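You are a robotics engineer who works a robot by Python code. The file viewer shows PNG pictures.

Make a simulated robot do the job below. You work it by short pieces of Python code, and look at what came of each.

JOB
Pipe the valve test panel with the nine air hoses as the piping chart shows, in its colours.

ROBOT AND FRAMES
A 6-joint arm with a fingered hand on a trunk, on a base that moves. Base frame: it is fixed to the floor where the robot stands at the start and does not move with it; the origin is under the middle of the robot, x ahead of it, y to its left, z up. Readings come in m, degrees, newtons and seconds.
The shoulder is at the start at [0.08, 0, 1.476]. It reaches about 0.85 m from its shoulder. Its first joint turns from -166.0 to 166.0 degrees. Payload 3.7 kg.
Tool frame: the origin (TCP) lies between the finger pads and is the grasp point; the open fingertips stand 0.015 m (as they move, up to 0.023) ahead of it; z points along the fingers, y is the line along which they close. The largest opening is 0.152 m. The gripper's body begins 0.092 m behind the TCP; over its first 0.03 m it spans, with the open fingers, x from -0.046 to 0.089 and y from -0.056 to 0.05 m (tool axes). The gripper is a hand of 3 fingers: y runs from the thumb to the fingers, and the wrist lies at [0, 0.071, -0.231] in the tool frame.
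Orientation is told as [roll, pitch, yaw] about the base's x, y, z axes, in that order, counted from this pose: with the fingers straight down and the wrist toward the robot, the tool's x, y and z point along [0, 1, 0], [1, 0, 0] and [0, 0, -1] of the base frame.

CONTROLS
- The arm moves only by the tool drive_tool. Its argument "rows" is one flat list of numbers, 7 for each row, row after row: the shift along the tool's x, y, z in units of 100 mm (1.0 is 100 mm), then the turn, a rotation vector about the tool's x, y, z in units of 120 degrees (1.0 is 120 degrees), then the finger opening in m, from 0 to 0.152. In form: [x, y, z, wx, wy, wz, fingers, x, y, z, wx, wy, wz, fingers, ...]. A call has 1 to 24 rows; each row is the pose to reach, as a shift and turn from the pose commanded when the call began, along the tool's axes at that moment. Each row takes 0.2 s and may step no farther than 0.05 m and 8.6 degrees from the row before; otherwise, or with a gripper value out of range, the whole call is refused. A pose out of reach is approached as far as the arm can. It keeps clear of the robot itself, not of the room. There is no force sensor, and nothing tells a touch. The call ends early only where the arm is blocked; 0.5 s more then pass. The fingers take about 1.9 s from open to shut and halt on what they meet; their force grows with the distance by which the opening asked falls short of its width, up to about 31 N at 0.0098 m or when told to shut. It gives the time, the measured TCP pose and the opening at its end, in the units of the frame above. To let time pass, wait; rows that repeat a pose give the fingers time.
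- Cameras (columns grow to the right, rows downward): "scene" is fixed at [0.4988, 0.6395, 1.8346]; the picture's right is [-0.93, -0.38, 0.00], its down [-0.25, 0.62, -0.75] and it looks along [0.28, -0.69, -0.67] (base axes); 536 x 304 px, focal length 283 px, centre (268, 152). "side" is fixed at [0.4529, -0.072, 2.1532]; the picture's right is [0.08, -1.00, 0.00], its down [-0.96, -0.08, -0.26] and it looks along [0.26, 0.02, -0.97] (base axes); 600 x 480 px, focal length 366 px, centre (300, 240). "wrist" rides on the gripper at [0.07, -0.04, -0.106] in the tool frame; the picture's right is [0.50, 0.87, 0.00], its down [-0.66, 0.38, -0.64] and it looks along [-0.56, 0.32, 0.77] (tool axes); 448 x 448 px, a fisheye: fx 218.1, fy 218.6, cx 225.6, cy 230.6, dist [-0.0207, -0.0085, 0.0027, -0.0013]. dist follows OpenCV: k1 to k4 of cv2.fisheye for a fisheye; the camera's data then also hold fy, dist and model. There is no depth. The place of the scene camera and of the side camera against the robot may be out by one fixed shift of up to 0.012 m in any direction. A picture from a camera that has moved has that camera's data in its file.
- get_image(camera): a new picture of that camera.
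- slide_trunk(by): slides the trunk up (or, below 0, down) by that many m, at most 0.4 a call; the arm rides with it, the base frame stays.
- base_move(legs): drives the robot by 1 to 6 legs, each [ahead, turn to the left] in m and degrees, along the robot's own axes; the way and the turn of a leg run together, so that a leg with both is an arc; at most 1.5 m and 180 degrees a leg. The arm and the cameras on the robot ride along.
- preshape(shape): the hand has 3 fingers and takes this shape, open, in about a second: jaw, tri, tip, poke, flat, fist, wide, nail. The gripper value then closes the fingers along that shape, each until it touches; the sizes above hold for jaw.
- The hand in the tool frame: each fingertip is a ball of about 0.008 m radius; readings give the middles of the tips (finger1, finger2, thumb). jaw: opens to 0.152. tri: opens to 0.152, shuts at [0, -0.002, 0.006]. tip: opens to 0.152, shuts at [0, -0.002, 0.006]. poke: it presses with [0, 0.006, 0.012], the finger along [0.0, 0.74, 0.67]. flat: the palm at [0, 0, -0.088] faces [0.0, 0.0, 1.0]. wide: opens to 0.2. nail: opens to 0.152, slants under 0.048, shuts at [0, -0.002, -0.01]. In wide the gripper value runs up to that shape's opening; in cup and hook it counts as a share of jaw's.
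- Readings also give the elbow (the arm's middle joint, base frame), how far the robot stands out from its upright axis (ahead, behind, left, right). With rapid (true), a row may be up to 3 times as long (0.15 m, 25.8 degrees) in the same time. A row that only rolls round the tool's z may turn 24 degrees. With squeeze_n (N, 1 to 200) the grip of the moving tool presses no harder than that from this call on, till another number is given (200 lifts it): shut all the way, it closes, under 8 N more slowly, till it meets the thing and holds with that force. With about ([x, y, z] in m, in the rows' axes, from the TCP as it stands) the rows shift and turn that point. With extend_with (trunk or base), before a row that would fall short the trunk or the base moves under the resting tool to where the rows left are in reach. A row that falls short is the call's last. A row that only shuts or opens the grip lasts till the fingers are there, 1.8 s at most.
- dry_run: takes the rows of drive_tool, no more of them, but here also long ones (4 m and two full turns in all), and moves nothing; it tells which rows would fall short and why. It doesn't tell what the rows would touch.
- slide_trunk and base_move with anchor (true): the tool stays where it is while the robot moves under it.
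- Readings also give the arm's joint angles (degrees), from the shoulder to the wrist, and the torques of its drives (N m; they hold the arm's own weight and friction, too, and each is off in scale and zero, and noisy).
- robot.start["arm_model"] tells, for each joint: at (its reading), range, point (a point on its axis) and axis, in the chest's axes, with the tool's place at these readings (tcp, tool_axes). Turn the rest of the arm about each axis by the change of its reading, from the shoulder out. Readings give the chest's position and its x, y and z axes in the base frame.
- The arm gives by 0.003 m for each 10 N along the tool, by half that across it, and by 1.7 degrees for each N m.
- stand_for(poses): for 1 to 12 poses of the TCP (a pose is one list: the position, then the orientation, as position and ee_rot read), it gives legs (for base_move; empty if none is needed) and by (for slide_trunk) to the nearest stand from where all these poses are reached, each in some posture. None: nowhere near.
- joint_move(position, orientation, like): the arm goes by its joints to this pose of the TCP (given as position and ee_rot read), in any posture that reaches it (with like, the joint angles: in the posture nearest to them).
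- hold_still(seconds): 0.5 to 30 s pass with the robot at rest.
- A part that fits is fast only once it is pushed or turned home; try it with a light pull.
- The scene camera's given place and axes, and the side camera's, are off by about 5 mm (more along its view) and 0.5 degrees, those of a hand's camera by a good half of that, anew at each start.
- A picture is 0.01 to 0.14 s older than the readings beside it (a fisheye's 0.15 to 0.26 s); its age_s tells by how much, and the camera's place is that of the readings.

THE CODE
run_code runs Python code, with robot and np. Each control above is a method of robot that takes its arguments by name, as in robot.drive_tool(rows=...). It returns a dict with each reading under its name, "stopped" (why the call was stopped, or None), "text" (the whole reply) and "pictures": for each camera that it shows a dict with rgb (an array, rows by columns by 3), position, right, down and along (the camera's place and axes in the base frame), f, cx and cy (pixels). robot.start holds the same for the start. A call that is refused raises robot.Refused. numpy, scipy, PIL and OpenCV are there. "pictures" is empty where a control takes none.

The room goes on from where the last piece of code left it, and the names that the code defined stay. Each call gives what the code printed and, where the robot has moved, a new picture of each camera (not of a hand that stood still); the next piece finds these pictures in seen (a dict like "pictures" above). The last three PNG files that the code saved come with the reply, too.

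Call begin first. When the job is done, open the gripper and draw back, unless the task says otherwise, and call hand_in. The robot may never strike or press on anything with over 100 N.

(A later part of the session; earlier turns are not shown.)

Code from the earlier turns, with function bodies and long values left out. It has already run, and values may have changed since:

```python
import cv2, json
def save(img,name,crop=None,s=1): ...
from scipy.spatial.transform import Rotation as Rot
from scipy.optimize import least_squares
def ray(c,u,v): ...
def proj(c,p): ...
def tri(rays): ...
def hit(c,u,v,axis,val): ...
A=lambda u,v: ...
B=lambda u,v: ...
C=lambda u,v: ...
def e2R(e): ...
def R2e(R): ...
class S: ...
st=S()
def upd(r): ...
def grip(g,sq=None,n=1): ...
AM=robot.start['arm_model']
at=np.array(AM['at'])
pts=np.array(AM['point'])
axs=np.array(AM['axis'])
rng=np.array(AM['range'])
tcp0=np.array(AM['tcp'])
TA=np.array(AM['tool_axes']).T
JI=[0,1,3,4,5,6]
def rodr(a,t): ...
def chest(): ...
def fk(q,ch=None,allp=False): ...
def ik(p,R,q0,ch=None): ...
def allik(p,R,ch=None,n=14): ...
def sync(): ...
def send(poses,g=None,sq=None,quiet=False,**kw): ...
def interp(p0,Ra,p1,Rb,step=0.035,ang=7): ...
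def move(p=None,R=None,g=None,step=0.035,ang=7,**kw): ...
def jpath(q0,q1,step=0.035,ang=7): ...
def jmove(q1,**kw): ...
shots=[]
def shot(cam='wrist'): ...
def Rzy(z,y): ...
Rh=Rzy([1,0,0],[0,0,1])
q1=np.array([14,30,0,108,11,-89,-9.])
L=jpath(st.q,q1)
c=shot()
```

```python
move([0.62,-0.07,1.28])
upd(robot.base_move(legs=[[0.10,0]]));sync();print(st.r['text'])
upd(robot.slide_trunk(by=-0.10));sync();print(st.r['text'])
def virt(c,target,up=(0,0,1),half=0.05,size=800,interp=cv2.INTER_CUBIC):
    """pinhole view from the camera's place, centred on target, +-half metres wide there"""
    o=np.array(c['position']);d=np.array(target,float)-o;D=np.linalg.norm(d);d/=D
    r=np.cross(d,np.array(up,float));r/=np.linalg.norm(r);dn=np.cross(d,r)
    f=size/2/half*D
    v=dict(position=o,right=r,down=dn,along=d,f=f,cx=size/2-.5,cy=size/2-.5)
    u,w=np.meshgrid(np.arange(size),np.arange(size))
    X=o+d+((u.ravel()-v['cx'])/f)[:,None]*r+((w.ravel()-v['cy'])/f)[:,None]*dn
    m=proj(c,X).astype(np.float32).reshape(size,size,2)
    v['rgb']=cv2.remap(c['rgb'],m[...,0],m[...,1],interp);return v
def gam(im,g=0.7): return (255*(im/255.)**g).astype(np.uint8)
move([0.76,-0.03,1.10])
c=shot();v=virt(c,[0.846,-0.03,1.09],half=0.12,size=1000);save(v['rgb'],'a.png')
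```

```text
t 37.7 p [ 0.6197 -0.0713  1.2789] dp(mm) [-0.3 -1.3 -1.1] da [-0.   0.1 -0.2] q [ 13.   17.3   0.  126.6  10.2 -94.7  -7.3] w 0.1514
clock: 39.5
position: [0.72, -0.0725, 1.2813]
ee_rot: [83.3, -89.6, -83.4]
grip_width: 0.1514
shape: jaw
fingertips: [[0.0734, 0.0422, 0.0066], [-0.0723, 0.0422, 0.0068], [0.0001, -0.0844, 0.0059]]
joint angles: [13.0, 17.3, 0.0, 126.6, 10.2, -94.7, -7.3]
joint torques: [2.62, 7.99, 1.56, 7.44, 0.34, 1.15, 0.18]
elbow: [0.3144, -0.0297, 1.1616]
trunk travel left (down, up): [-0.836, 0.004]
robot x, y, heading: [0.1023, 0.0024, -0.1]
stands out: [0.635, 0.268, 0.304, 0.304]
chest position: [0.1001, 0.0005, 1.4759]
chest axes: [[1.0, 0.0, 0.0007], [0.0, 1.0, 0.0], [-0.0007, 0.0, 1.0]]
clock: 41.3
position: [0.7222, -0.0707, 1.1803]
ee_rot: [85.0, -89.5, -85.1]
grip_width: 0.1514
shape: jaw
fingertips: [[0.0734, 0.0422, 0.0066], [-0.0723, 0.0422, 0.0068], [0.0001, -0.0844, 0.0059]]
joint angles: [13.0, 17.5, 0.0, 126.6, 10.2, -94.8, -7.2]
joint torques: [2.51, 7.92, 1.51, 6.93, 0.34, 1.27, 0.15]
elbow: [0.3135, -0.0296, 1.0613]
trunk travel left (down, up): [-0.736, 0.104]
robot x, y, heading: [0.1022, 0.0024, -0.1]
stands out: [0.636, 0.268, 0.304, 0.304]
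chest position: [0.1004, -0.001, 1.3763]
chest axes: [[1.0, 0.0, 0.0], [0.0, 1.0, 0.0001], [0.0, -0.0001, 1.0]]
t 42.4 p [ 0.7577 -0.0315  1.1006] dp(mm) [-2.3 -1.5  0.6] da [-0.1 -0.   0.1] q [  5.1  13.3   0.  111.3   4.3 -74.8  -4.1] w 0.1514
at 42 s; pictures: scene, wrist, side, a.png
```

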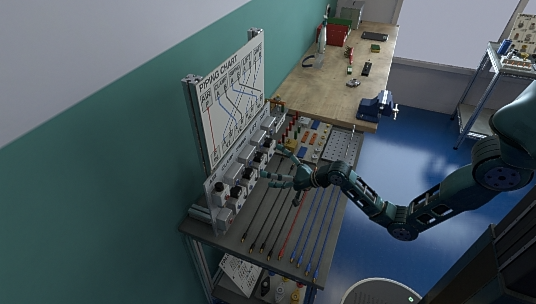

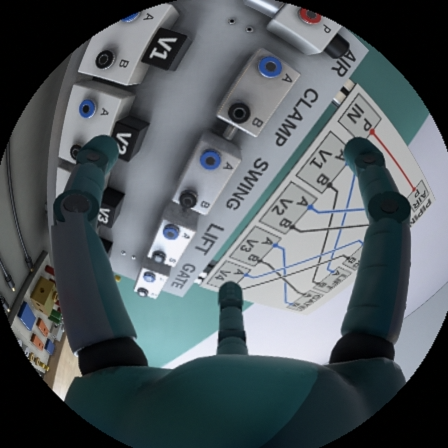

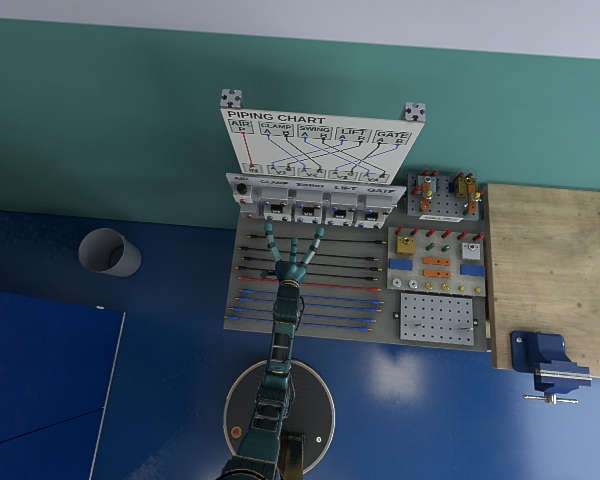

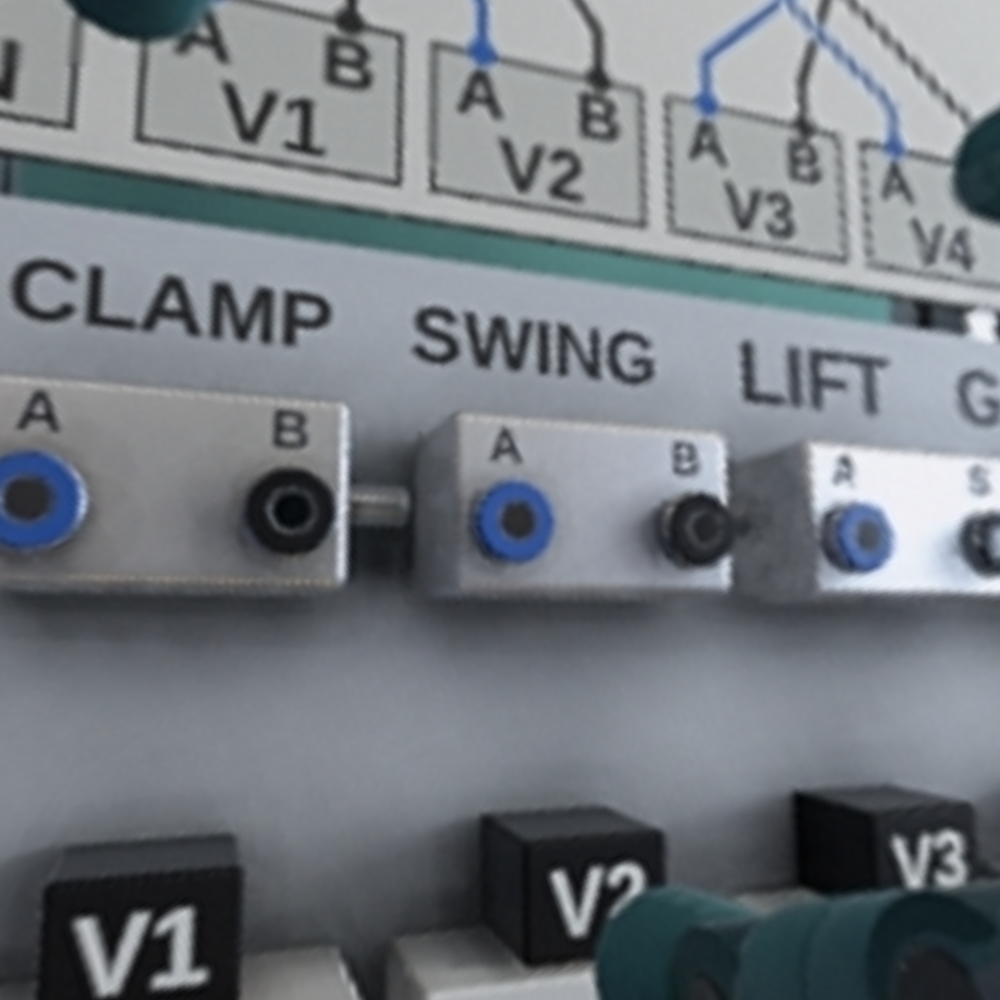

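```python
def Rx(a): return Rot.from_euler('x',a,degrees=True).as_matrix()
def Ry(a): return Rot.from_euler('y',a,degrees=True).as_matrix()
def Rz(a): return Rot.from_euler('z',a,degrees=True).as_matrix()
surv=[]
for p,roll,pit,yaw in [([0.77,0.10,1.08],0,10,0),([0.77,0.08,1.01],0,20,0),([0.77,-0.04,1.01],0,20,0),([0.77,-0.14,1.02],0,20,0),([0.77,-0.24,1.02],0,20,0),([0.77,-0.24,1.10],0,5,0),([0.77,-0.13,1.10],0,5,0),
   ([0.76,-0.2,1.05],60,15,0),([0.76,-0.08,1.05],90,15,0),([0.76,0.04,1.05],60,15,0),([0.75,0.04,1.05],-50,15,10),([0.75,-0.12,1.05],-60,15,0)]:
    R=Rz(yaw)@Ry(pit)@Rx(roll)@Rh
    move(p,R); c=shot(); surv.append(c)
def tile(ims,nc):
    ims=list(ims)
    while len(ims)%nc: ims.append(np.zeros_like(ims[0]))
    return np.vstack([np.hstack(ims[i:i+nc]) for i in range(0,len(ims),nc)])
save(tile([c['rgb'] for c in surv],4),'a.png')
```

```text
t 43.7 p [0.7686 0.0993 1.0796] dp(mm) [-1.4 -0.7 -0.4] da [-0.2  0.1 -0.3] q [-15.2  20.6   0.  104.5 -10.  -86.5  12.4] w 0.1514
t 44.9 p [0.7684 0.0801 1.0105] dp(mm) [-1.6  0.1  0.5] da [-0.2 -0.   0.2] q [-11.4  20.8   0.   96.1  -5.8 -87.4   9.9] w 0.1514
t 46.1 p [ 0.7685 -0.0406  1.0101] dp(mm) [-1.5 -0.6  0.1] da [-0.2  0.1  0.2] q [  5.8  19.9   0.   97.5   2.8 -87.6  -5.5] w 0.1514
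t 47.3 p [ 0.7694 -0.1409  1.0199] dp(mm) [-0.6 -0.9 -0.1] da [-0.2  0.1  0.2] q [ 19.6  24.    0.   93.2   9.5 -88.7 -17.6] w 0.1514
t 48.5 p [ 0.7691 -0.2398  1.0208] dp(mm) [-0.9  0.2  0.8] da [-0.2 -0.   0.3] q [ 31.3  31.2   0.   80.6  15.  -85.6 -29.3] w 0.1514
t 49.5 p [ 0.769  -0.2416  1.1001] dp(mm) [-1.  -1.6  0.1] da [-0.3 -0.   0. ] q [ 33.4  28.2   0.   91.6  23.  -80.7 -29.1] w 0.1514
t 50.8 p [ 0.7686 -0.1314  1.1003] dp(mm) [-1.4 -1.4  0.3] da [-0.3 -0.   0. ] q [ 19.6  20.6   0.  104.6  13.7 -82.1 -16.2] w 0.1514
t 53.0 p [ 0.7594 -0.2002  1.0515] dp(mm) [-0.6 -0.2  1.5] da [-0.   0.  -0.2] q [ 35.7  27.9   0.   81.6  56.7 -88.3  10.1] w 0.1514
t 54.9 p [ 0.7594 -0.0813  1.0505] dp(mm) [-0.6 -1.3  0.5] da [-0.1 -0.   0. ] q [ 23.2  16.1   0.   93.2  69.6 -70.4  35.2] w 0.1514
t 56.3 p [0.7574 0.0394 1.0502] dp(mm) [-2.6 -0.6  0.2] da [-0.2 -0.1 -0.1] q [  3.4  13.9   0.  104.1  38.6 -71.7  36.3] w 0.1514
t 60.1 p [0.749  0.039  1.0505] dp(mm) [-1.  -1.   0.5] da [-0.4  0.   0.2] q [ -9.1  13.2   0.  107.3 -29.9 -75.5 -35.4] w 0.1514
t 61.6 p [ 0.7485 -0.1196  1.0485] dp(mm) [-1.5  0.4 -1.5] da [-0.1 -0.1  0.2] q [  9.6  13.1   0.  105.  -28.7 -65.5 -46.8] w 0.1514
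at 62 s; pictures: scene, wrist, side, a.png
```

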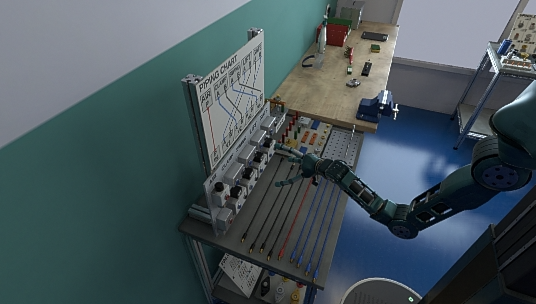

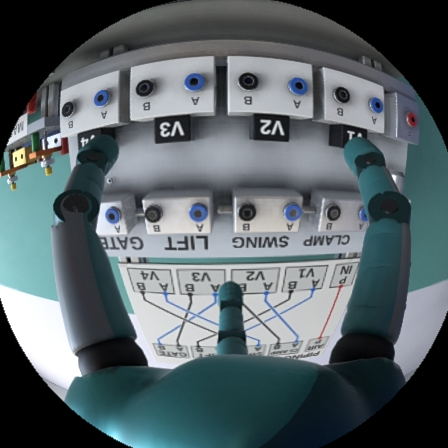

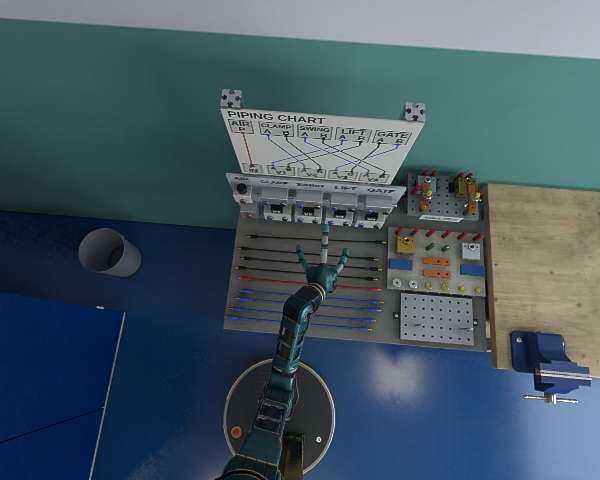

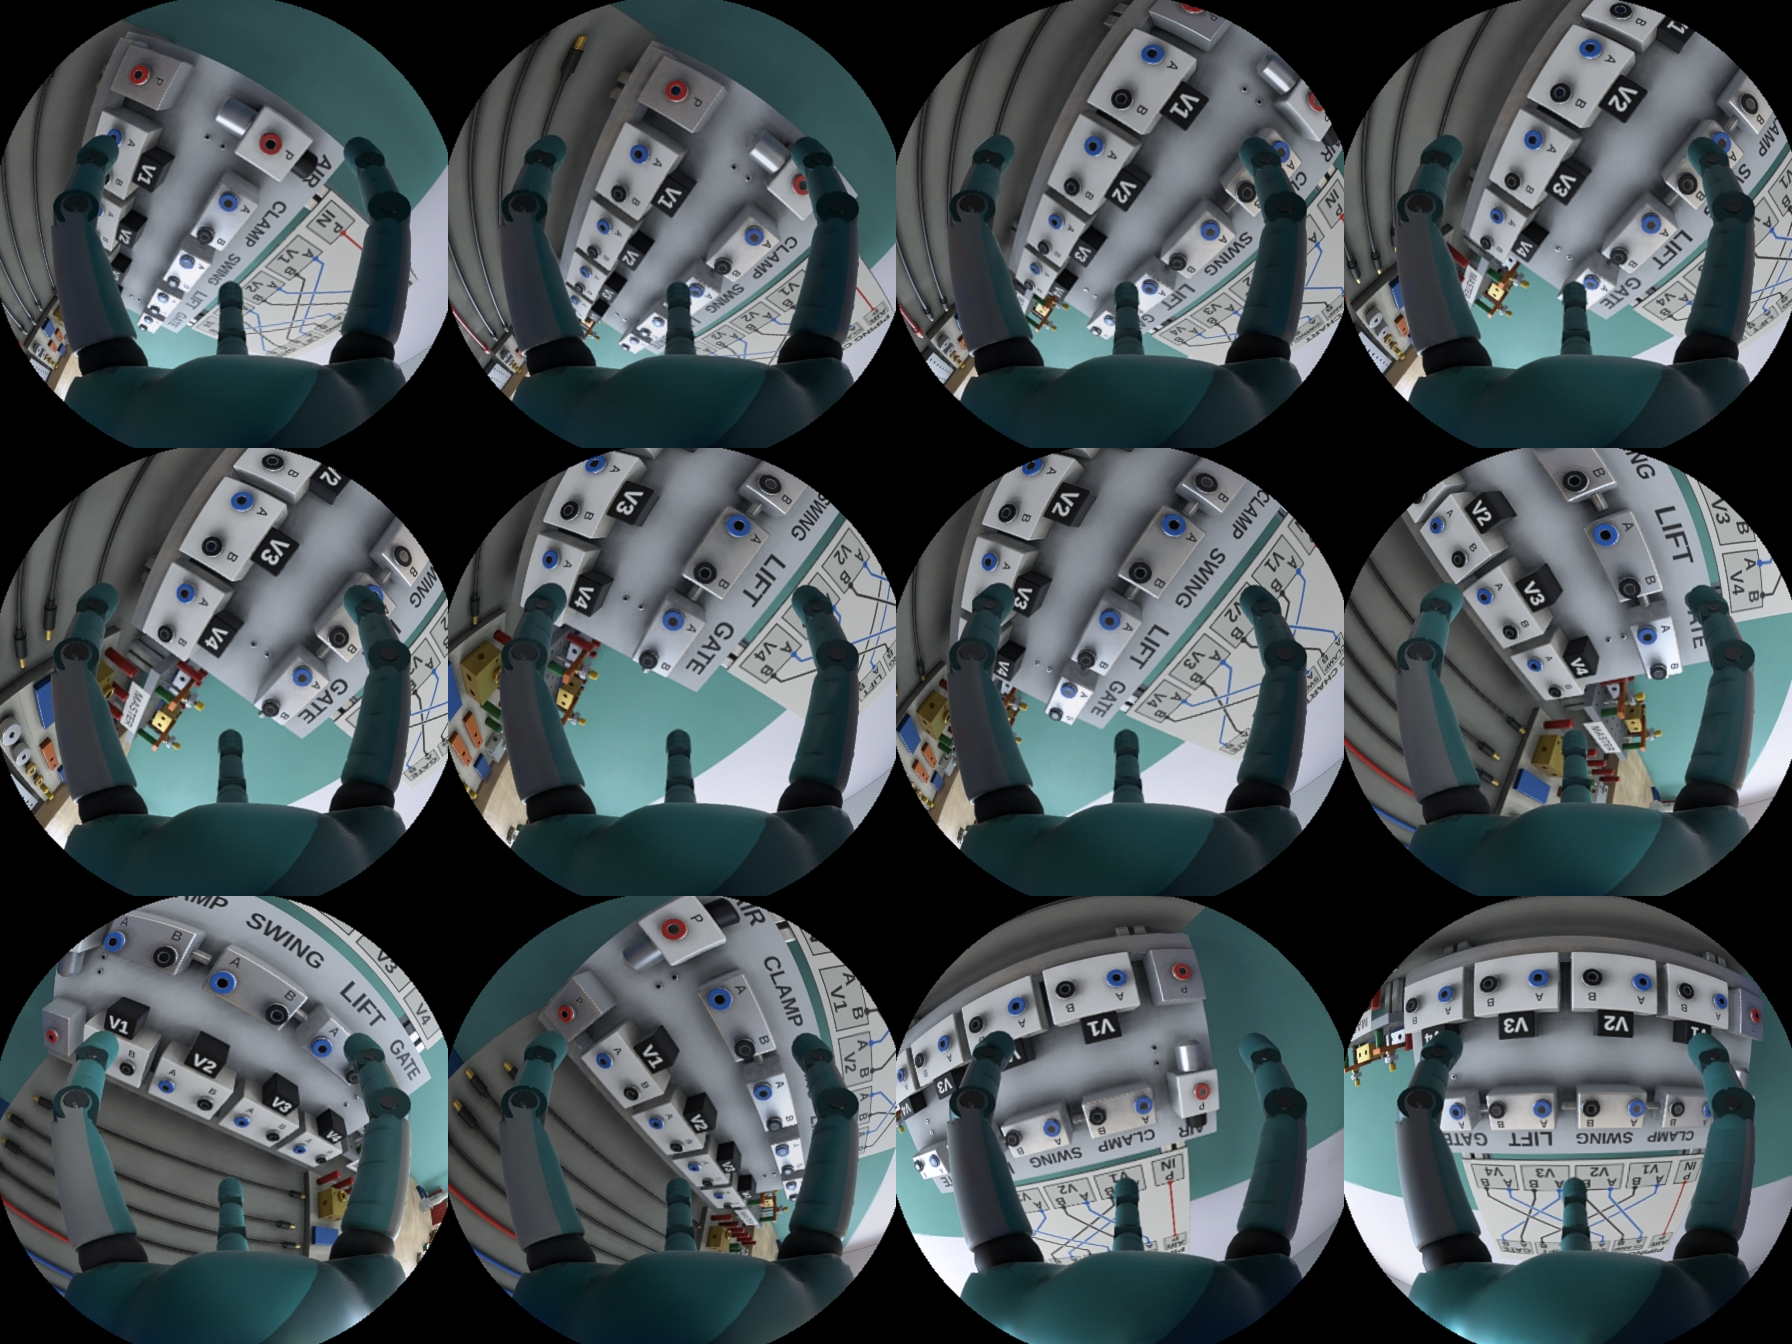

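```python
names_up=['AIR','CLA','CLB','SWA','SWB','LIA','LIB','GAA','GAB'];names_lo=['IN','V1A','V1B','V2A','V2B','V3A','V3B','V4A','V4B']
ys=[0.137]+[0.066-0.052*i for i in range(8)]
PORT={}
for n,y in zip(names_up,ys): PORT[n]=np.array([0.846,y,1.102])
for n,y in zip(names_lo,ys): PORT[n]=np.array([0.846,y,0.967])
def pcol(n): return 'r' if n in('AIR','IN') else ('b' if n[-1]=='A' else 'k')
def ortho(c,ctr,u,v,half,res):
    n=int(round(2*half/res));a=(np.arange(n)-(n-1)/2)*res
    U,V=np.meshgrid(a,a);X=ctr+U.ravel()[:,None]*np.array(u)+V.ravel()[:,None]*np.array(v)
    m=proj(c,X).astype(np.float32).reshape(n,n,2)
    return cv2.remap(c['rgb'],m[...,0],m[...,1],cv2.INTER_CUBIC)
def chroma(im,col):
    f=im.astype(np.float32)+8;s=f.sum(-1)
    if col=='b': return (f[...,2]-f[...,0])/s
    if col=='r': return (f[...,0]-f[...,1])/s
    if col=='y': return (0.5*(f[...,0]+f[...,1])-f[...,2])/s
ims=[]
for n in ['V2A','LIA','IN','V2B']:
    for c in [surv[i] for i in (1,2,3,4,8,10,11)]:
        ims.append(ortho(c,PORT[n],[0,-1,0],[0,0,-1],0.025,0.0002))
save(tile(ims,7),'a.png')
```

```text
at 62 s; pictures: a.png
```

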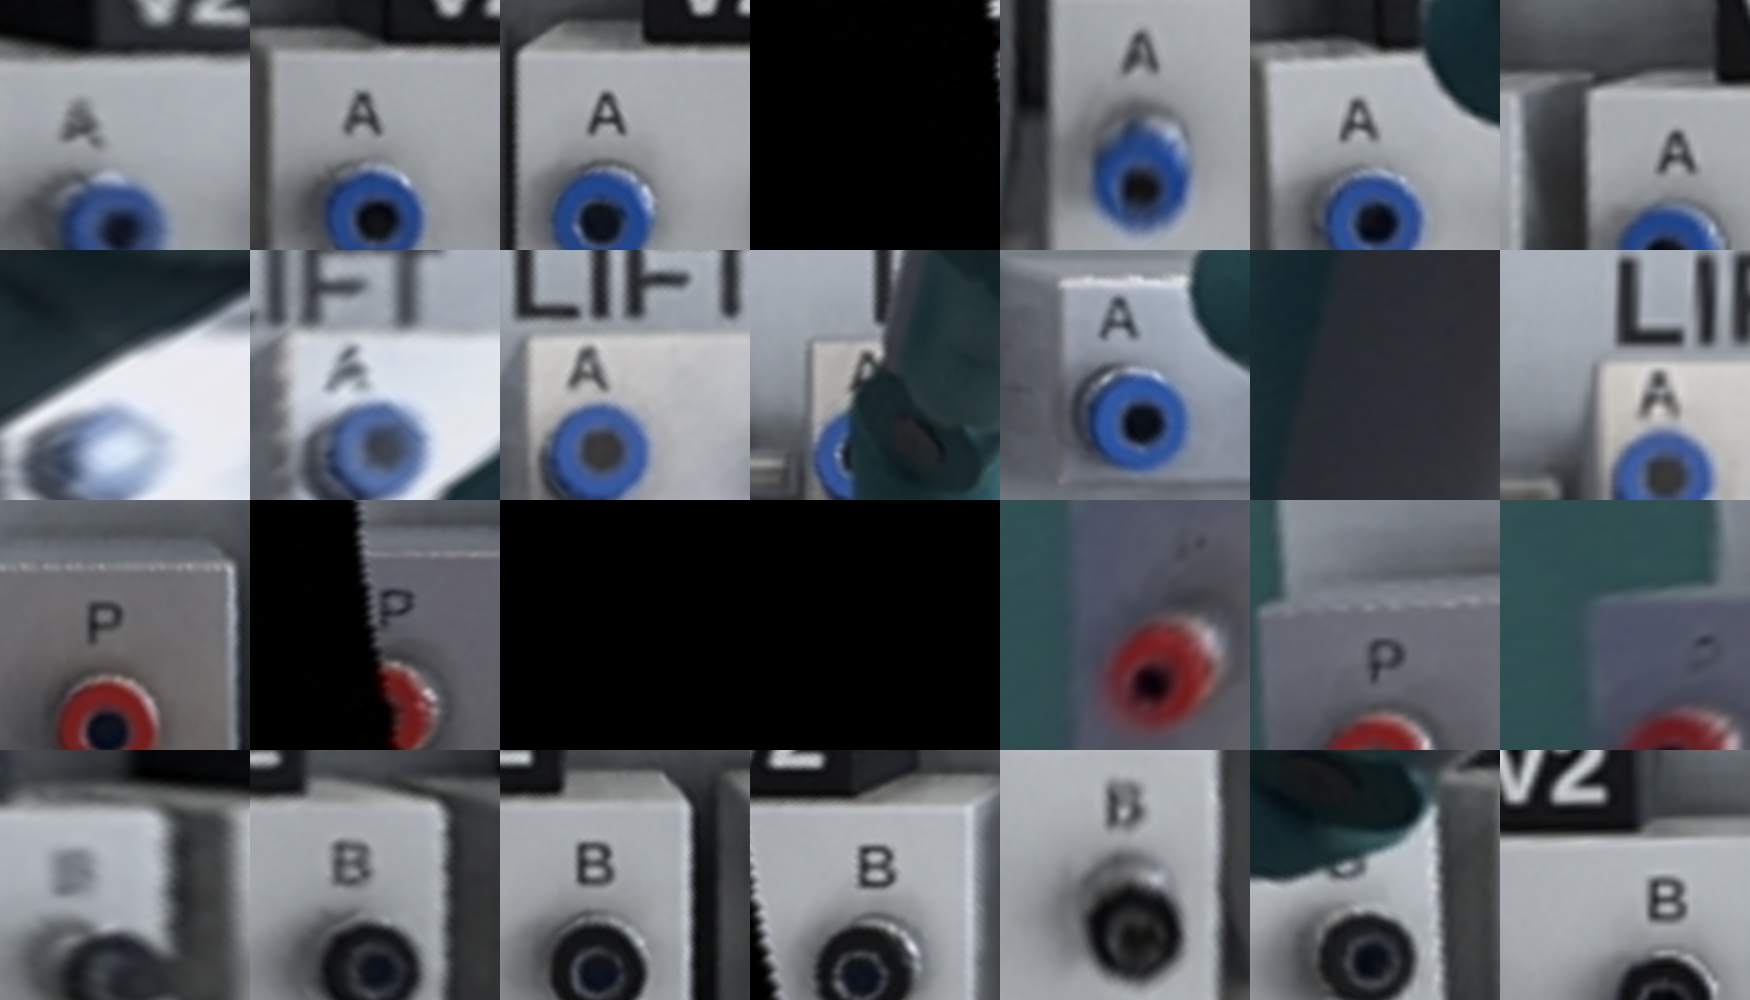

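```python
def find_ring(c,ctr,col,half=0.025,res=0.0002):
    im=ortho(c,ctr,[0,-1,0],[0,0,-1],half,res);ch=chroma(im,col)
    k=int(0.008/res);a=np.arange(-k,k+1)*res;rr=np.hypot(*np.meshgrid(a,a))
    T=np.clip((rr-0.0043)/0.0016+.5,0,1).astype(np.float32);M=(rr<0.0072).astype(np.float32)
    T=(T-(T*M).sum()/M.sum())*M
    s=cv2.filter2D(ch,-1,T,borderType=cv2.BORDER_CONSTANT)
    m1=cv2.filter2D(ch,-1,M)/M.sum();m2=cv2.filter2D(ch*ch,-1,M)/M.sum()
    sd=np.sqrt(np.maximum(m2-m1*m1,1e-6));ncc=s/(sd*np.sqrt(M.sum()*(T*T).sum()))
    sc=np.where((m1>0.08)&(sd>0.025),ncc,0);sc[:k]=0;sc[-k:]=0;sc[:,:k]=0;sc[:,-k:]=0
    j,i=np.unravel_index(sc.argmax(),sc.shape);n=len(ch)
    def sub(a,b,c_): 
        d=a-2*b+c_;return 0 if abs(d)<1e-9 else np.clip(.5*(a-c_)/d,-1,1)
    if sc[j,i]<=0: return None,0,None
    x=i+sub(*ncc[j,i-1:i+2]);y=j+sub(*ncc[j-1:j+2,i])
    X=ctr+np.array([0,-(x-(n-1)/2)*res,-(y-(n-1)/2)*res])
    return proj(c,X),sc[j,i],X
for n in PORT: PORT[n]=PORT[n]+[0.008,-0.001,-0.016]
obs=[]
for i,c in enumerate(surv):
    for n in PORT:
        if pcol(n)=='k': continue
        d=PORT[n]-c['position'];uv=proj(c,PORT[n])
        if np.hypot(uv[0]-225,uv[1]-230)>215 or d[0]/np.linalg.norm(d)<0.62: continue
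        uv,s,X=find_ring(c,PORT[n],pcol(n),0.02)
        if s>0.8: obs.append((i,n,uv,s))
print(len(obs))
# nominal camera in the tool frame
Cs=[(c['R'].T@(c['position']-c['p']),c['R'].T@np.stack([c['right'],c['down'],c['along']],1)) for c in surv]
tc0=np.mean([a for a,b in Cs],0);Rc0=Rot.from_matrix([b for a,b in Cs]).mean().as_matrix();print(tc0,Rc0,np.std([a for a,b in Cs],0))
K=dict(f=218.1,fy=218.6,cx=225.6,cy=230.6,dist=surv[0]['dist'],model='fisheye')
def mkcam(p,R,tc,Rc,base=None):
    M=R@Rc;d=dict(base or K);d.update(position=p+R@tc,right=M[:,0],down=M[:,1],along=M[:,2]);return d
cn=sorted({o[1] for o in obs})
def run_ba(src):
    def un(x):
        tc=tc0+x[:3]*1e-3;Rc=Rot.from_rotvec(np.radians(x[3:6])).as_matrix()@Rc0
        Pp={n:PORT[n]+x[6+3*k:9+3*k]*1e-3 for k,n in enumerate(cn)};D=x[6+3*len(cn):].reshape(-1,6)
        return tc,Rc,Pp,D
    def f(x):
        tc,Rc,Pp,D=un(x);cams=[]
        for c,d in zip(surv,D):
            p,R=src(c);cams.append(mkcam(p+d[:3]*1e-3,Rot.from_rotvec(np.radians(d[3:])).as_matrix()@R,tc,Rc))
        r=[(proj(cams[i],Pp[n])-uv)/0.25 for i,n,uv,s in obs]
        return np.r_[np.ravel(r),(D/[.7,.7,.7,.12,.12,.12]).ravel(),x[:3]/3,x[3:6]/.4]
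    s=least_squares(f,np.zeros(6+3*len(cn)+6*len(surv)),loss='soft_l1')
    tc,Rc,Pp,D=un(s.x);print('cost',s.cost,'he',s.x[:6],'rms px',np.sqrt(np.mean(s.fun[:2*len(obs)]**2))*.25,'Dstd',D.std(0))
    return tc,Rc,Pp,D
for src in [lambda c:(c['p'],c['R']),lambda c:(c['cp'],c['cR'])]:
    tc,Rc,Pp,D=run_ba(src)
    for n in cn: print(n,Pp[n],sum(o[1]==n for o in obs))
```

```text
40
[ 0.0701 -0.0401 -0.1052] [[ 0.4997 -0.6629 -0.5576]
 [ 0.8662  0.3824  0.3215]
 [ 0.0001 -0.6437  0.7653]] [0.001  0.0005 0.0007]
cost 110.09518291569597 he [-3.921  -1.3351 -2.1843 -0.376  -0.5568  0.2592] rms px 0.22451532026778445 Dstd [0.415  3.2018 2.217  0.8278 0.0774 0.0304]
AIR [0.8476 0.1361 1.0873] 3
CLA [0.8459 0.0638 1.0875] 6
GAA [ 0.839  -0.2492  1.0861] 5
IN [0.8499 0.136  0.9446] 2
LIA [ 0.8416 -0.146   1.0867] 6
SWA [ 0.8435 -0.0414  1.0872] 9
V1A [0.8463 0.0635 0.945 ] 2
V2A [ 0.8443 -0.041   0.9463] 2
V3A [ 0.8407 -0.1441  0.9492] 2
V4A [ 0.8425 -0.2501  0.9476] 3
cost 110.43728457587336 he [-4.2063 -1.466  -4.6458 -0.3401 -0.4124 -0.0335] rms px 0.2128510223527211 Dstd [0.5041 3.5003 2.1617 0.7667 0.0819 0.0377]
AIR [0.8456 0.1366 1.0876] 3
CLA [0.8443 0.0648 1.0878] 6
GAA [ 0.8389 -0.2487  1.0869] 5
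IN [0.8471 0.1365 0.946 ] 2
LIA [ 0.8406 -0.1447  1.0873] 6
SWA [ 0.8425 -0.0401  1.0877] 9
V1A [0.8448 0.0643 0.9461] 2
V2A [ 0.8436 -0.04    0.9469] 2
V3A [ 0.8384 -0.1424  0.9506] 2
V4A [ 0.842  -0.2495  0.9478] 3
at 62 s; pictures: none, as the robot has not moved
```

```python
print(D.round(2))
for n in PORT: 
    up=n in names_up
    PORT[n]=np.array([0.844,PORT[n][1],1.087 if up else 0.947])
obs=[];ims=[]
for i,c in enumerate(surv):
    for n in PORT:
        if pcol(n)=='k': continue
        d=PORT[n]-c['position'];uv=proj(c,PORT[n])
        if np.hypot(uv[0]-225,uv[1]-230)>215 or d[0]/np.linalg.norm(d)<0.62: continue
        uv,s,X=find_ring(c,PORT[n],pcol(n),0.018)
        if X is None: continue
        im=ortho(c,X,[0,-1,0],[0,0,-1],0.015,0.0002);cv2.circle(im,(75,75),21,(255,255,0),1);cv2.putText(im,f'{i} {n} {s:.2f}',(0,12),0,0.5,(0,255,0));
        cv2.putText(im,str(((X-PORT[n])[1:]*1000).round(1)),(0,144),0,0.5,(0,255,0));ims.append(im)
        if s>0.75: obs.append((i,n,uv,s))
save(tile(ims,11),'a.png')
```

```text
[[ 0.19  0.95 -0.14 -0.26  0.01 -0.02]
 [ 0.19  0.06  0.26 -0.05  0.    0.02]
 [ 0.24  4.04 -1.05 -0.07  0.03  0.01]
 [-0.2  -1.31 -0.32  0.06 -0.06  0.02]
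 [ 0.4   0.34  0.07  0.03 -0.02  0.01]
 [-0.62 -0.85 -7.12  0.01  0.27 -0.02]
 [-0.33 -0.36  1.44 -0.01 -0.04 -0.08]
 [ 0.07  4.34  1.71 -1.46 -0.01  0.05]
 [-0.23 -0.18  0.32 -0.02 -0.02  0.02]
 [-1.23 -7.13 -0.62  1.52  0.   -0.04]
 [ 0.78 -1.86 -0.22  1.64  0.02 -0.  ]
 [ 0.26  7.52  0.74  0.07 -0.02  0.06]]
at 62 s; pictures: a.png
```

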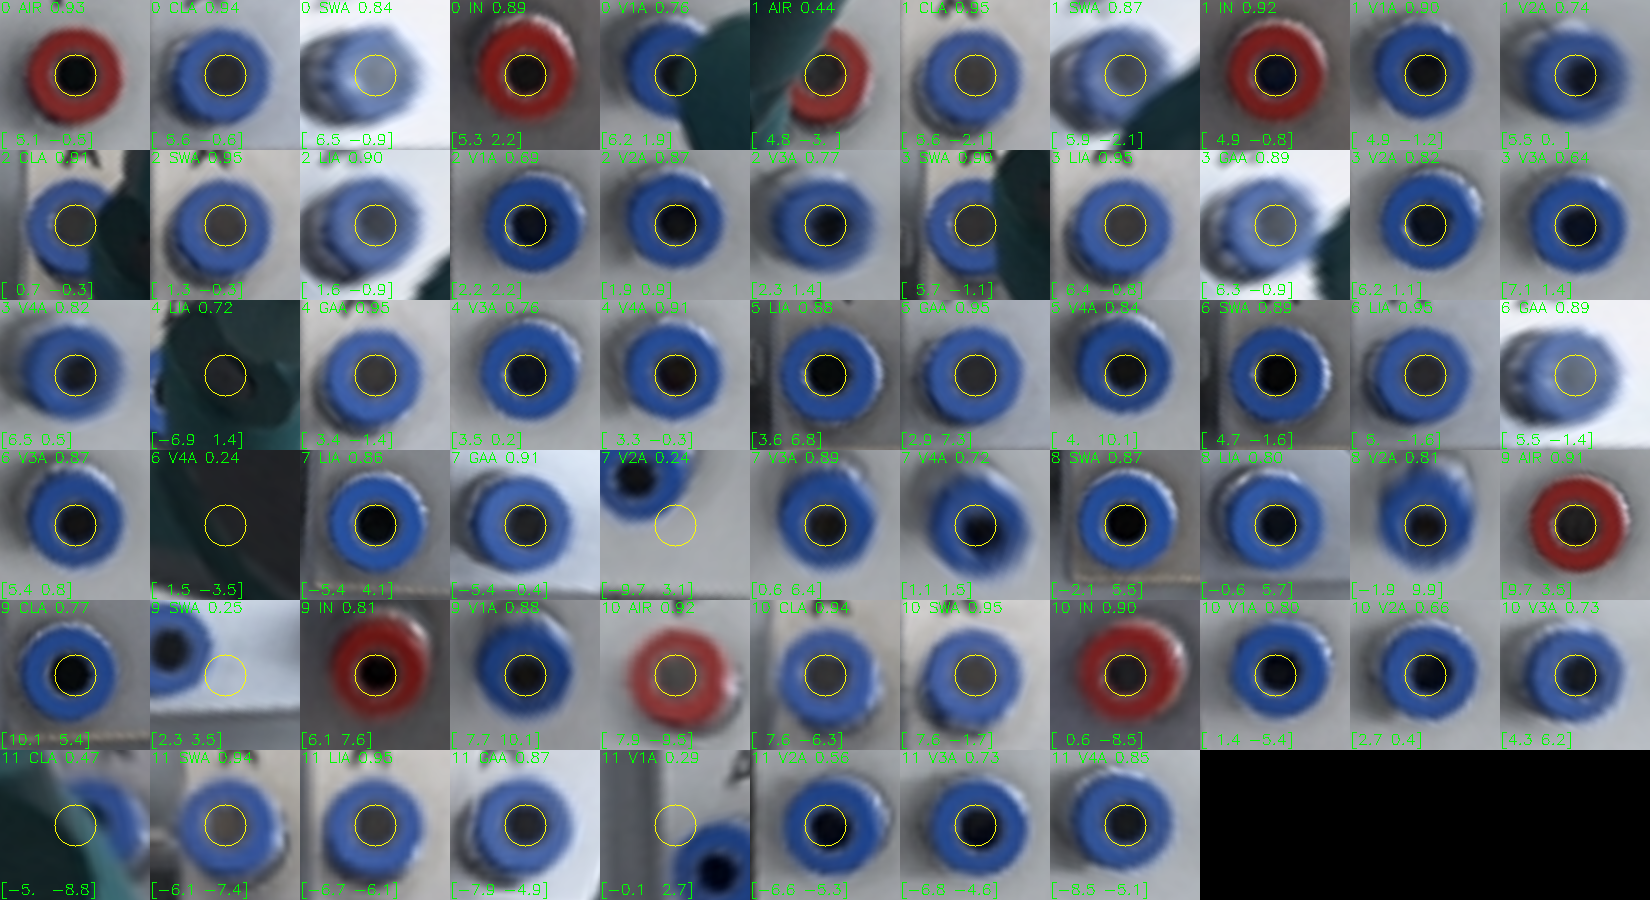

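```python
def shot(cam='wrist',wait=0.6):
    if wait: upd(robot.hold_still(seconds=wait))
    r=robot.get_image(camera=cam);c=r['pictures'][cam];c['p']=st.p.copy();c['R']=st.R.copy();c['cp']=st.cp.copy();c['cR']=st.cR.copy();c['tips']=np.array(st.r['fingertips']);c['cam']=cam;c['q']=st.q.copy()
    shots.append(c);return c
surv=[]
SP=[([0.77,0.10,1.06],0,10,0),([0.77,0.08,1.01],0,20,0),([0.77,-0.04,1.01],0,20,0),([0.77,-0.14,1.02],0,20,0),([0.77,-0.24,1.02],0,20,0),([0.77,-0.24,1.10],0,5,0),([0.77,-0.13,1.10],0,5,0),
   ([0.76,-0.2,1.05],60,15,0),([0.76,-0.08,1.05],90,15,0),([0.76,0.04,1.05],60,15,0),([0.72,0.0,1.12],30,0,-20),([0.75,0.04,1.05],-50,15,10),([0.75,-0.12,1.05],-60,15,0),([0.72,-0.15,1.07],-30,30,20)]
for p,roll,pit,yaw in SP[::-1]:
    R=Rz(yaw)@Ry(pit)@Rx(roll)@Rh
    move(p,R,quiet=True); c=shot(); surv.append(c)
for n in PORT: PORT[n]=PORT[n]+[0,0.002,0]
obs=[]
for i,c in enumerate(surv):
    for n in PORT:
        if pcol(n)=='k': continue
        d=PORT[n]-c['position'];uv=proj(c,PORT[n])
        if np.hypot(uv[0]-225,uv[1]-230)>215 or d[0]/np.linalg.norm(d)<0.62: continue
        uv,s,X=find_ring(c,PORT[n],pcol(n),0.018)
        if s>0.8: obs.append((i,n,uv,s))
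print(len(obs));cn=sorted({o[1] for o in obs})
for src in [lambda c:(c['p'],c['R']),lambda c:(c['cp'],c['cR'])]:
    tc,Rc,Pp,D=run_ba(src)
    for n in cn: print(n,Pp[n],sum(o[1]==n for o in obs))
print(D.round(2))
```

```text
52
cost 18.48072947414292 he [-6.3131 -0.677   2.1269 -0.0078 -0.1059 -0.1103] rms px 0.11878957227432715 Dstd [0.4173 0.2674 0.3908 0.0469 0.0254 0.036 ]
AIR [0.8493 0.1354 1.0849] 3
CLA [0.8484 0.0642 1.0849] 7
GAA [ 0.8485 -0.251   1.0858] 7
IN [0.8485 0.1349 0.9454] 3
LIA [ 0.8477 -0.1453  1.0853] 7
SWA [ 0.8483 -0.0406  1.0852] 11
V1A [0.8494 0.0634 0.9446] 3
V2A [ 0.849  -0.0406  0.9451] 3
V3A [ 0.8487 -0.1459  0.9453] 4
V4A [ 0.8483 -0.2511  0.9453] 4
cost 23.88624811271886 he [-5.8512 -0.4937  2.0585  0.0992 -0.2576  0.1832] rms px 0.1374011066691731 Dstd [0.3118 0.4576 0.3824 0.0744 0.0316 0.0481]
AIR [0.8516 0.1359 1.0862] 3
CLA [0.8502 0.0644 1.0857] 7
GAA [ 0.8487 -0.2507  1.0847] 7
IN [0.8507 0.1365 0.9461] 3
LIA [ 0.8488 -0.1451  1.0848] 7
SWA [ 0.8495 -0.0403  1.0851] 11
V1A [0.8511 0.0648 0.945 ] 3
V2A [ 0.8501 -0.0395  0.9449] 3
V3A [ 0.8495 -0.1448  0.9445] 4
V4A [ 0.8485 -0.2499  0.9443] 4
[[-0.08  0.3  -0.31  0.06  0.05  0.11]
 [-0.24  0.18  0.    0.02  0.   -0.04]
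 [ 0.18  0.05  0.55  0.07 -0.01  0.02]
 [-0.28  0.04  0.09  0.06 -0.   -0.02]
 [-0.57 -0.34 -0.13  0.01 -0.01 -0.02]
 [-0.38  0.5   0.45 -0.07 -0.02  0.08]
 [ 0.43 -0.19  0.32 -0.03 -0.06 -0.02]
 [ 0.29  0.05  0.15  0.04  0.04  0.03]
 [ 0.06  0.69 -0.98  0.03  0.04  0.02]
 [ 0.19 -0.84 -0.38  0.02  0.01 -0.02]
 [-0.22 -0.63  0.17 -0.21 -0.06 -0.06]
 [ 0.04 -0.02  0.2  -0.08 -0.01 -0.06]
 [ 0.59 -0.61 -0.06 -0.07  0.02 -0.03]
 [ 0.01  0.68 -0.36  0.04  0.01  0.02]]
at 91 s; pictures: scene, wrist, side
```

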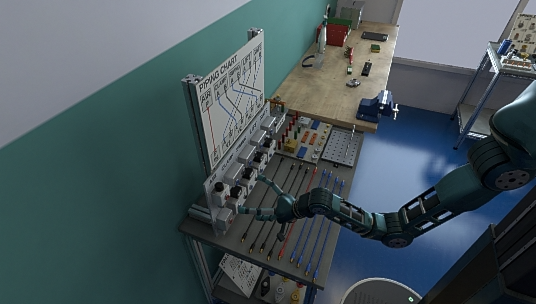

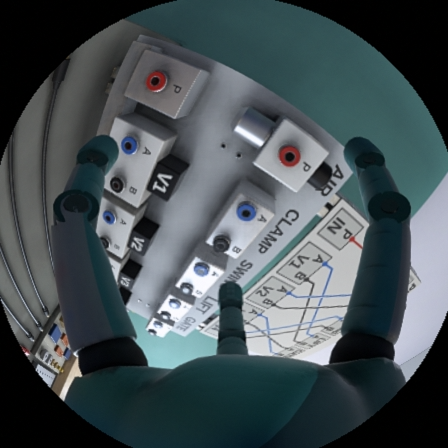

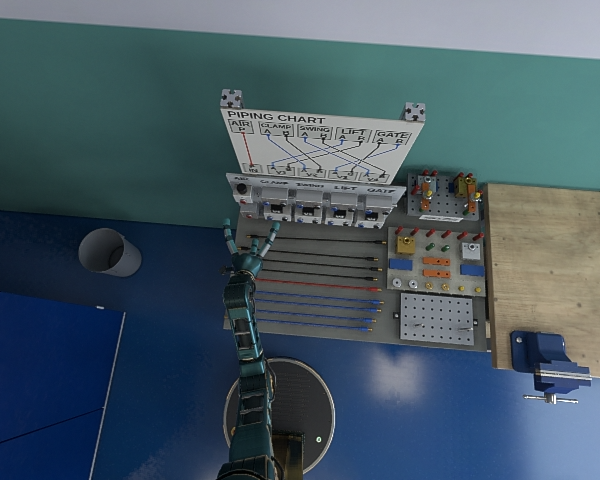

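```python
tc,Rc,Pp,D=run_ba(lambda c:(c['p'],c['R']))
def cal(c,p=None,R=None):
    if c.get('cam','wrist')!='wrist': return c
    d=mkcam(c['p'] if p is None else p,c['R'] if R is None else R,tc,Rc,c);return d
_shot=shot
def shot(cam='wrist',wait=0.6): return cal(_shot(cam,wait))
survc=[cal(c,c['p']+d[:3]*1e-3,Rot.from_rotvec(np.radians(d[3:])).as_matrix()@c['R']) for c,d in zip(surv,D)]
yA=[0.0640,-0.0409,-0.1458,-0.2508]
for row,z in((names_up,1.0852),(names_lo,0.9452)):
    PORT[row[0]]=np.array([0.8486,0.1352,z])
    for k in range(4):
        PORT[row[1+2*k]]=np.array([0.8486,yA[k],z]);PORT[row[2+2*k]]=np.array([0.8486,yA[k]-0.052,z])
ims=[]
for n in ['CLB','SWB','LIB','GAB','V1B','V2B','V3B','V4B']:
    cs=[c for c in survc if np.hypot(*(proj(c,PORT[n])-[225,200]))<170]
    cs.sort(key=lambda c:np.linalg.norm(c['position']-PORT[n]))
    for c in cs[:3]:
        im=gam(ortho(c,PORT[n],[0,-1,0],[0,0,-1],0.015,0.00015));cv2.circle(im,(100,100),28,(255,255,0),1);cv2.circle(im,(100,100),63,(255,255,0),1);ims.append(im)
save(tile(ims,6),'a.png')
pl=[]
for p,R in [([0.68,0.15,0.96],Ry(55)@Rh),([0.62,0.16,0.93],Ry(65)@Rh),([0.66,0.10,0.93],Ry(60)@Rx(50)@Rh)]:
    print(ik(np.array(p),R,st.q))
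    move(p,R);pl.append(shot())
save(tile([ortho(c,np.array([0.66,0.14,0.863]),[0,-1,0],[-1,0,0],0.09,0.0003) for c in pl],3),'b.png')
```

```text
cost 18.48072947414292 he [-6.3131 -0.677   2.1269 -0.0078 -0.1059 -0.1103] rms px 0.11878957227432715 Dstd [0.4173 0.2674 0.3908 0.0469 0.0254 0.036 ]
(array([ -19.7533,   30.23  ,    0.    ,   82.3892,    1.5786, -115.    ,   20.6674]), np.float64(0.08663019770901241))
DEVIATION [ 0.0228 -0.0147  0.0246] [ -0.1404 -12.2001  -0.0321] clock: 92.7
position: [0.7028, 0.1353, 0.9846]
ee_rot: [-0.2, -47.2, 0.1]
grip_width: 0.1514
shape: jaw
fingertips: [[0.0734, 0.0422, 0.0066], [-0.0723, 0.0422, 0.0068], [0.0001, -0.0844, 0.0059]]
joint angles: [-18.8, 26.4, 0.0, 95.6, -2.7, -115.1, 17.5]
joint torques: [2.4, 9.94, 1.48, 7.93, 0.14, 0.51, 0.2]
elbow: [0.3532, 0.0591, 1.0845]
out of reach, approached as far as the arm can: row 6 (row 6: joint 5 at its end (1 is at the shoulder); short by 0.018 m and 6.0 degrees)
joints allow a turn about the tool's z of: [150.0, 0.0]
trunk travel left (down, up): [-0.736, 0.104]
robot x, y, heading: [0.1022, 0.0024, -0.1]
stands out: [0.649, 0.268, 0.304, 0.304]
chest position: [0.1003, -0.001, 1.3746]
chest axes: [[1.0, 0.0, -0.0001], [0.0, 1.0, 0.0], [0.0001, 0.0, 1.0]]
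Traceback (most recent call last):
  File "code13", line 24, in <module>
    move(p,R);pl.append(shot())
    ~~~~^^^^^
  File "code5", line 27, in move
    return send(interp(st.cp,st.cR,p,R,step,ang),g,**kw)
  File "code5", line 18, in send
    print('DEVIATION',dp,da,r['text']); sync(); raise RuntimeError('move fell short')
                                                ^^^^^^^^^^^^^^^^^^^^^^^^^^^^^^^^^^^^^
RuntimeError: move fell short
at 93 s; pictures: scene, wrist, side, a.png
```

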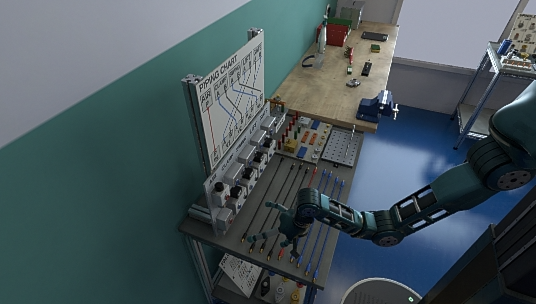

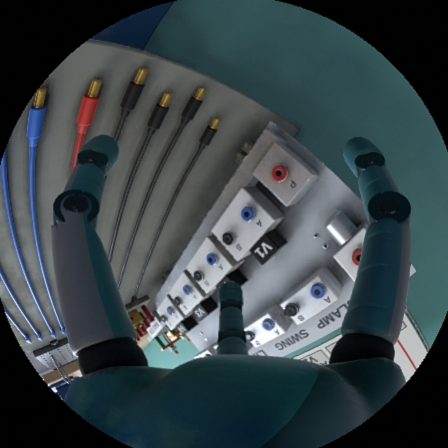

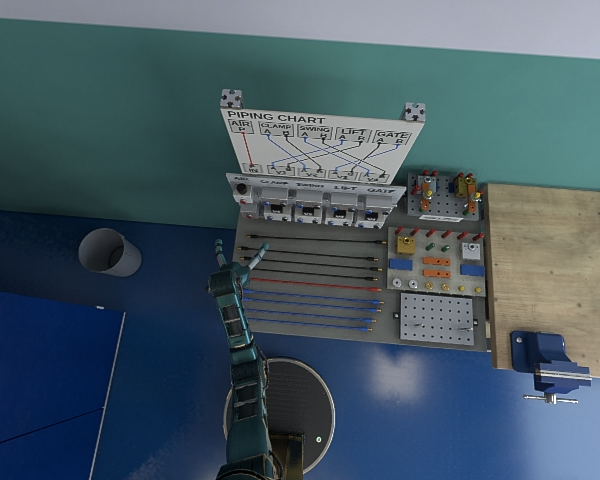

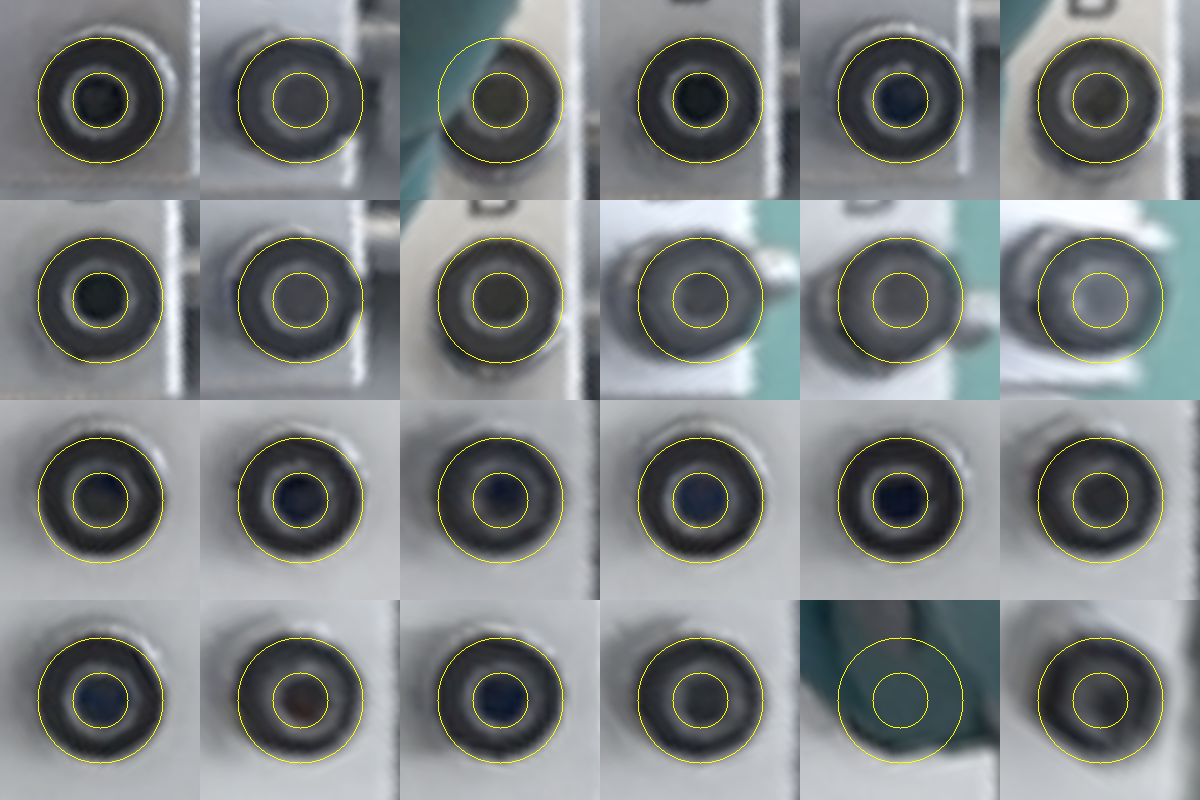

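```python
def ikn(p,R,q0,ch=None,it=12):
    q=np.array(q0,float)
    for _ in range(it):
        pp,RR,J=fkj(q,ch);e=np.r_[p-pp,Rot.from_matrix(R@RR.T).as_rotvec()]
        if np.abs(e).max()<1e-5: break
        dq=np.linalg.solve(J.T@J+1e-5*np.eye(6),J.T@e);m=np.abs(dq).max()
        if m>0.4: dq*=0.4/m
        q[JI]+=np.degrees(dq)
    return q,np.linalg.norm(e)
axn=axs/np.maximum(np.linalg.norm(axs,axis=1),1e-9)[:,None]
def fkj(q,ch=None):
    cp,cR=ch or chest();R=np.eye(3);t=np.zeros(3);O=[];Ax=[]
    for i in JI:
        O.append(cp+cR@(R@pts[i]+t));Ax.append(cR@R@axn[i])
        Ri=rodr(axn[i],np.radians(q[i]-at[i]));t=R@(pts[i]-Ri@pts[i])+t;R=R@Ri
    p=cp+cR@(R@tcp0+t);Ax=np.array(Ax)
    return p,cR@R@TA,np.vstack([np.cross(Ax,p-np.array(O)).T,Ax.T])
ZT=0.856
BOX={'table':([0.465,-0.75,0.0],[1.1,0.2,ZT]),'panel':([0.848,-0.34,ZT],[1.0,0.18,1.18]),'chart':([0.89,-0.30,1.18],[1.0,0.14,1.51]),'kit':([0.46,-0.75,ZT],[1.1,-0.36,ZT+0.075]),'pin':([0.5,-0.70,ZT],[0.62,-0.55,ZT+0.16])}
def dbox(X,b):
    lo,hi=np.array(b[0]),np.array(b[1]);d=np.maximum(lo-X,X-hi)
    return np.linalg.norm(np.maximum(d,0),axis=-1)+np.minimum(d.max(-1),0)
def body(q,ch=None):
    p,R,o=fk(q,ch,True);S_=[]
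    def seg(a,b,r,n=4):
        for t in np.linspace(0,1,n): S_.append(np.r_[a+(b-a)*t,r])
    seg(o[1],o[2],0.065);seg(o[2],o[3],0.06,2);seg(o[3],o[4],0.052);seg(o[4],o[5],0.045,2);seg(o[5],p+R@[0,0,-0.125],0.045,3)
    S_.append(np.r_[p+R@[0,0,-0.115],0.055]);S_.append(np.r_[p+R@[0.074,-0.042,-0.112],0.02])
    return np.array(S_)
def clear(q,ch=None):
    Sp=body(q,ch);return min(((dbox(Sp[:,:3],b)-Sp[:,3]).min(),k) for k,b in BOX.items())
def margin(q): return min(np.min(q[JI]-rng[JI,0]),np.min(rng[JI,1]-q[JI]))
def check(poses,q0=None,ch=None,verbose=False):
    q=(st.q if q0 is None else q0).copy();mm=999;cl=(9,'');ok=True;js=0
    for t in poses:
        q1,e=ikn(t[0],t[1],q,ch);js=max(js,np.abs(q1-q).max());q=q1
        if e>1e-3: ok=False
        mm=min(mm,margin(q));cl=min(cl,clear(q,ch))
    return dict(ok=ok and mm>0.5 and cl[0]>0.003 and js<40,margin=round(mm,1),clear=(round(cl[0],3),cl[1]),jstep=round(js,1),q=q.round(1))
_send=send
def send(poses,g=None,force=False,**kw):
    ck=check(poses)
    if not ck['ok'] and not force: raise RuntimeError('not sent: '+str(ck))
    return _send(poses,g,**kw)
pl=[shot()]
for p,R in [([0.70,0.15,0.96],Ry(40)@Rx(40)@Rh),([0.69,0.15,0.94],Ry(65)@Rx(85)@Rh),([0.64,0.15,0.91],Ry(75)@Rx(110)@Rh)]:
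    move(p,R);pl.append(shot())
save(tile([ortho(c,np.array([0.66,0.14,0.863]),[0,-1,0],[-1,0,0],0.09,0.0003) for c in pl],2),'b.png')
```

```text
t 94.9 p [0.6998 0.1502 0.9608] dp(mm) [-0.2  0.2  0.8] da [-0.1  0.2 -0.1] q [-15.6  18.8   0.   98.2  18.9 -93.8  49.9] w 0.1514
t 97.5 p [0.6914 0.1497 0.94  ] dp(mm) [ 1.4 -0.3  0. ] da [ 0.1 -0.1 -0.1] q [-10.8  24.1   0.   89.8  35.4 -86.2  93.4] w 0.1514
t 99.4 p [0.6403 0.1494 0.9127] dp(mm) [ 0.3 -0.6  2.7] da [ 0.2 -0.3  0.2] q [-12.3  16.4   0.   96.7  31.2 -77.1 119.9] w 0.1514
at 100 s; pictures: scene, wrist, side, b.png
```

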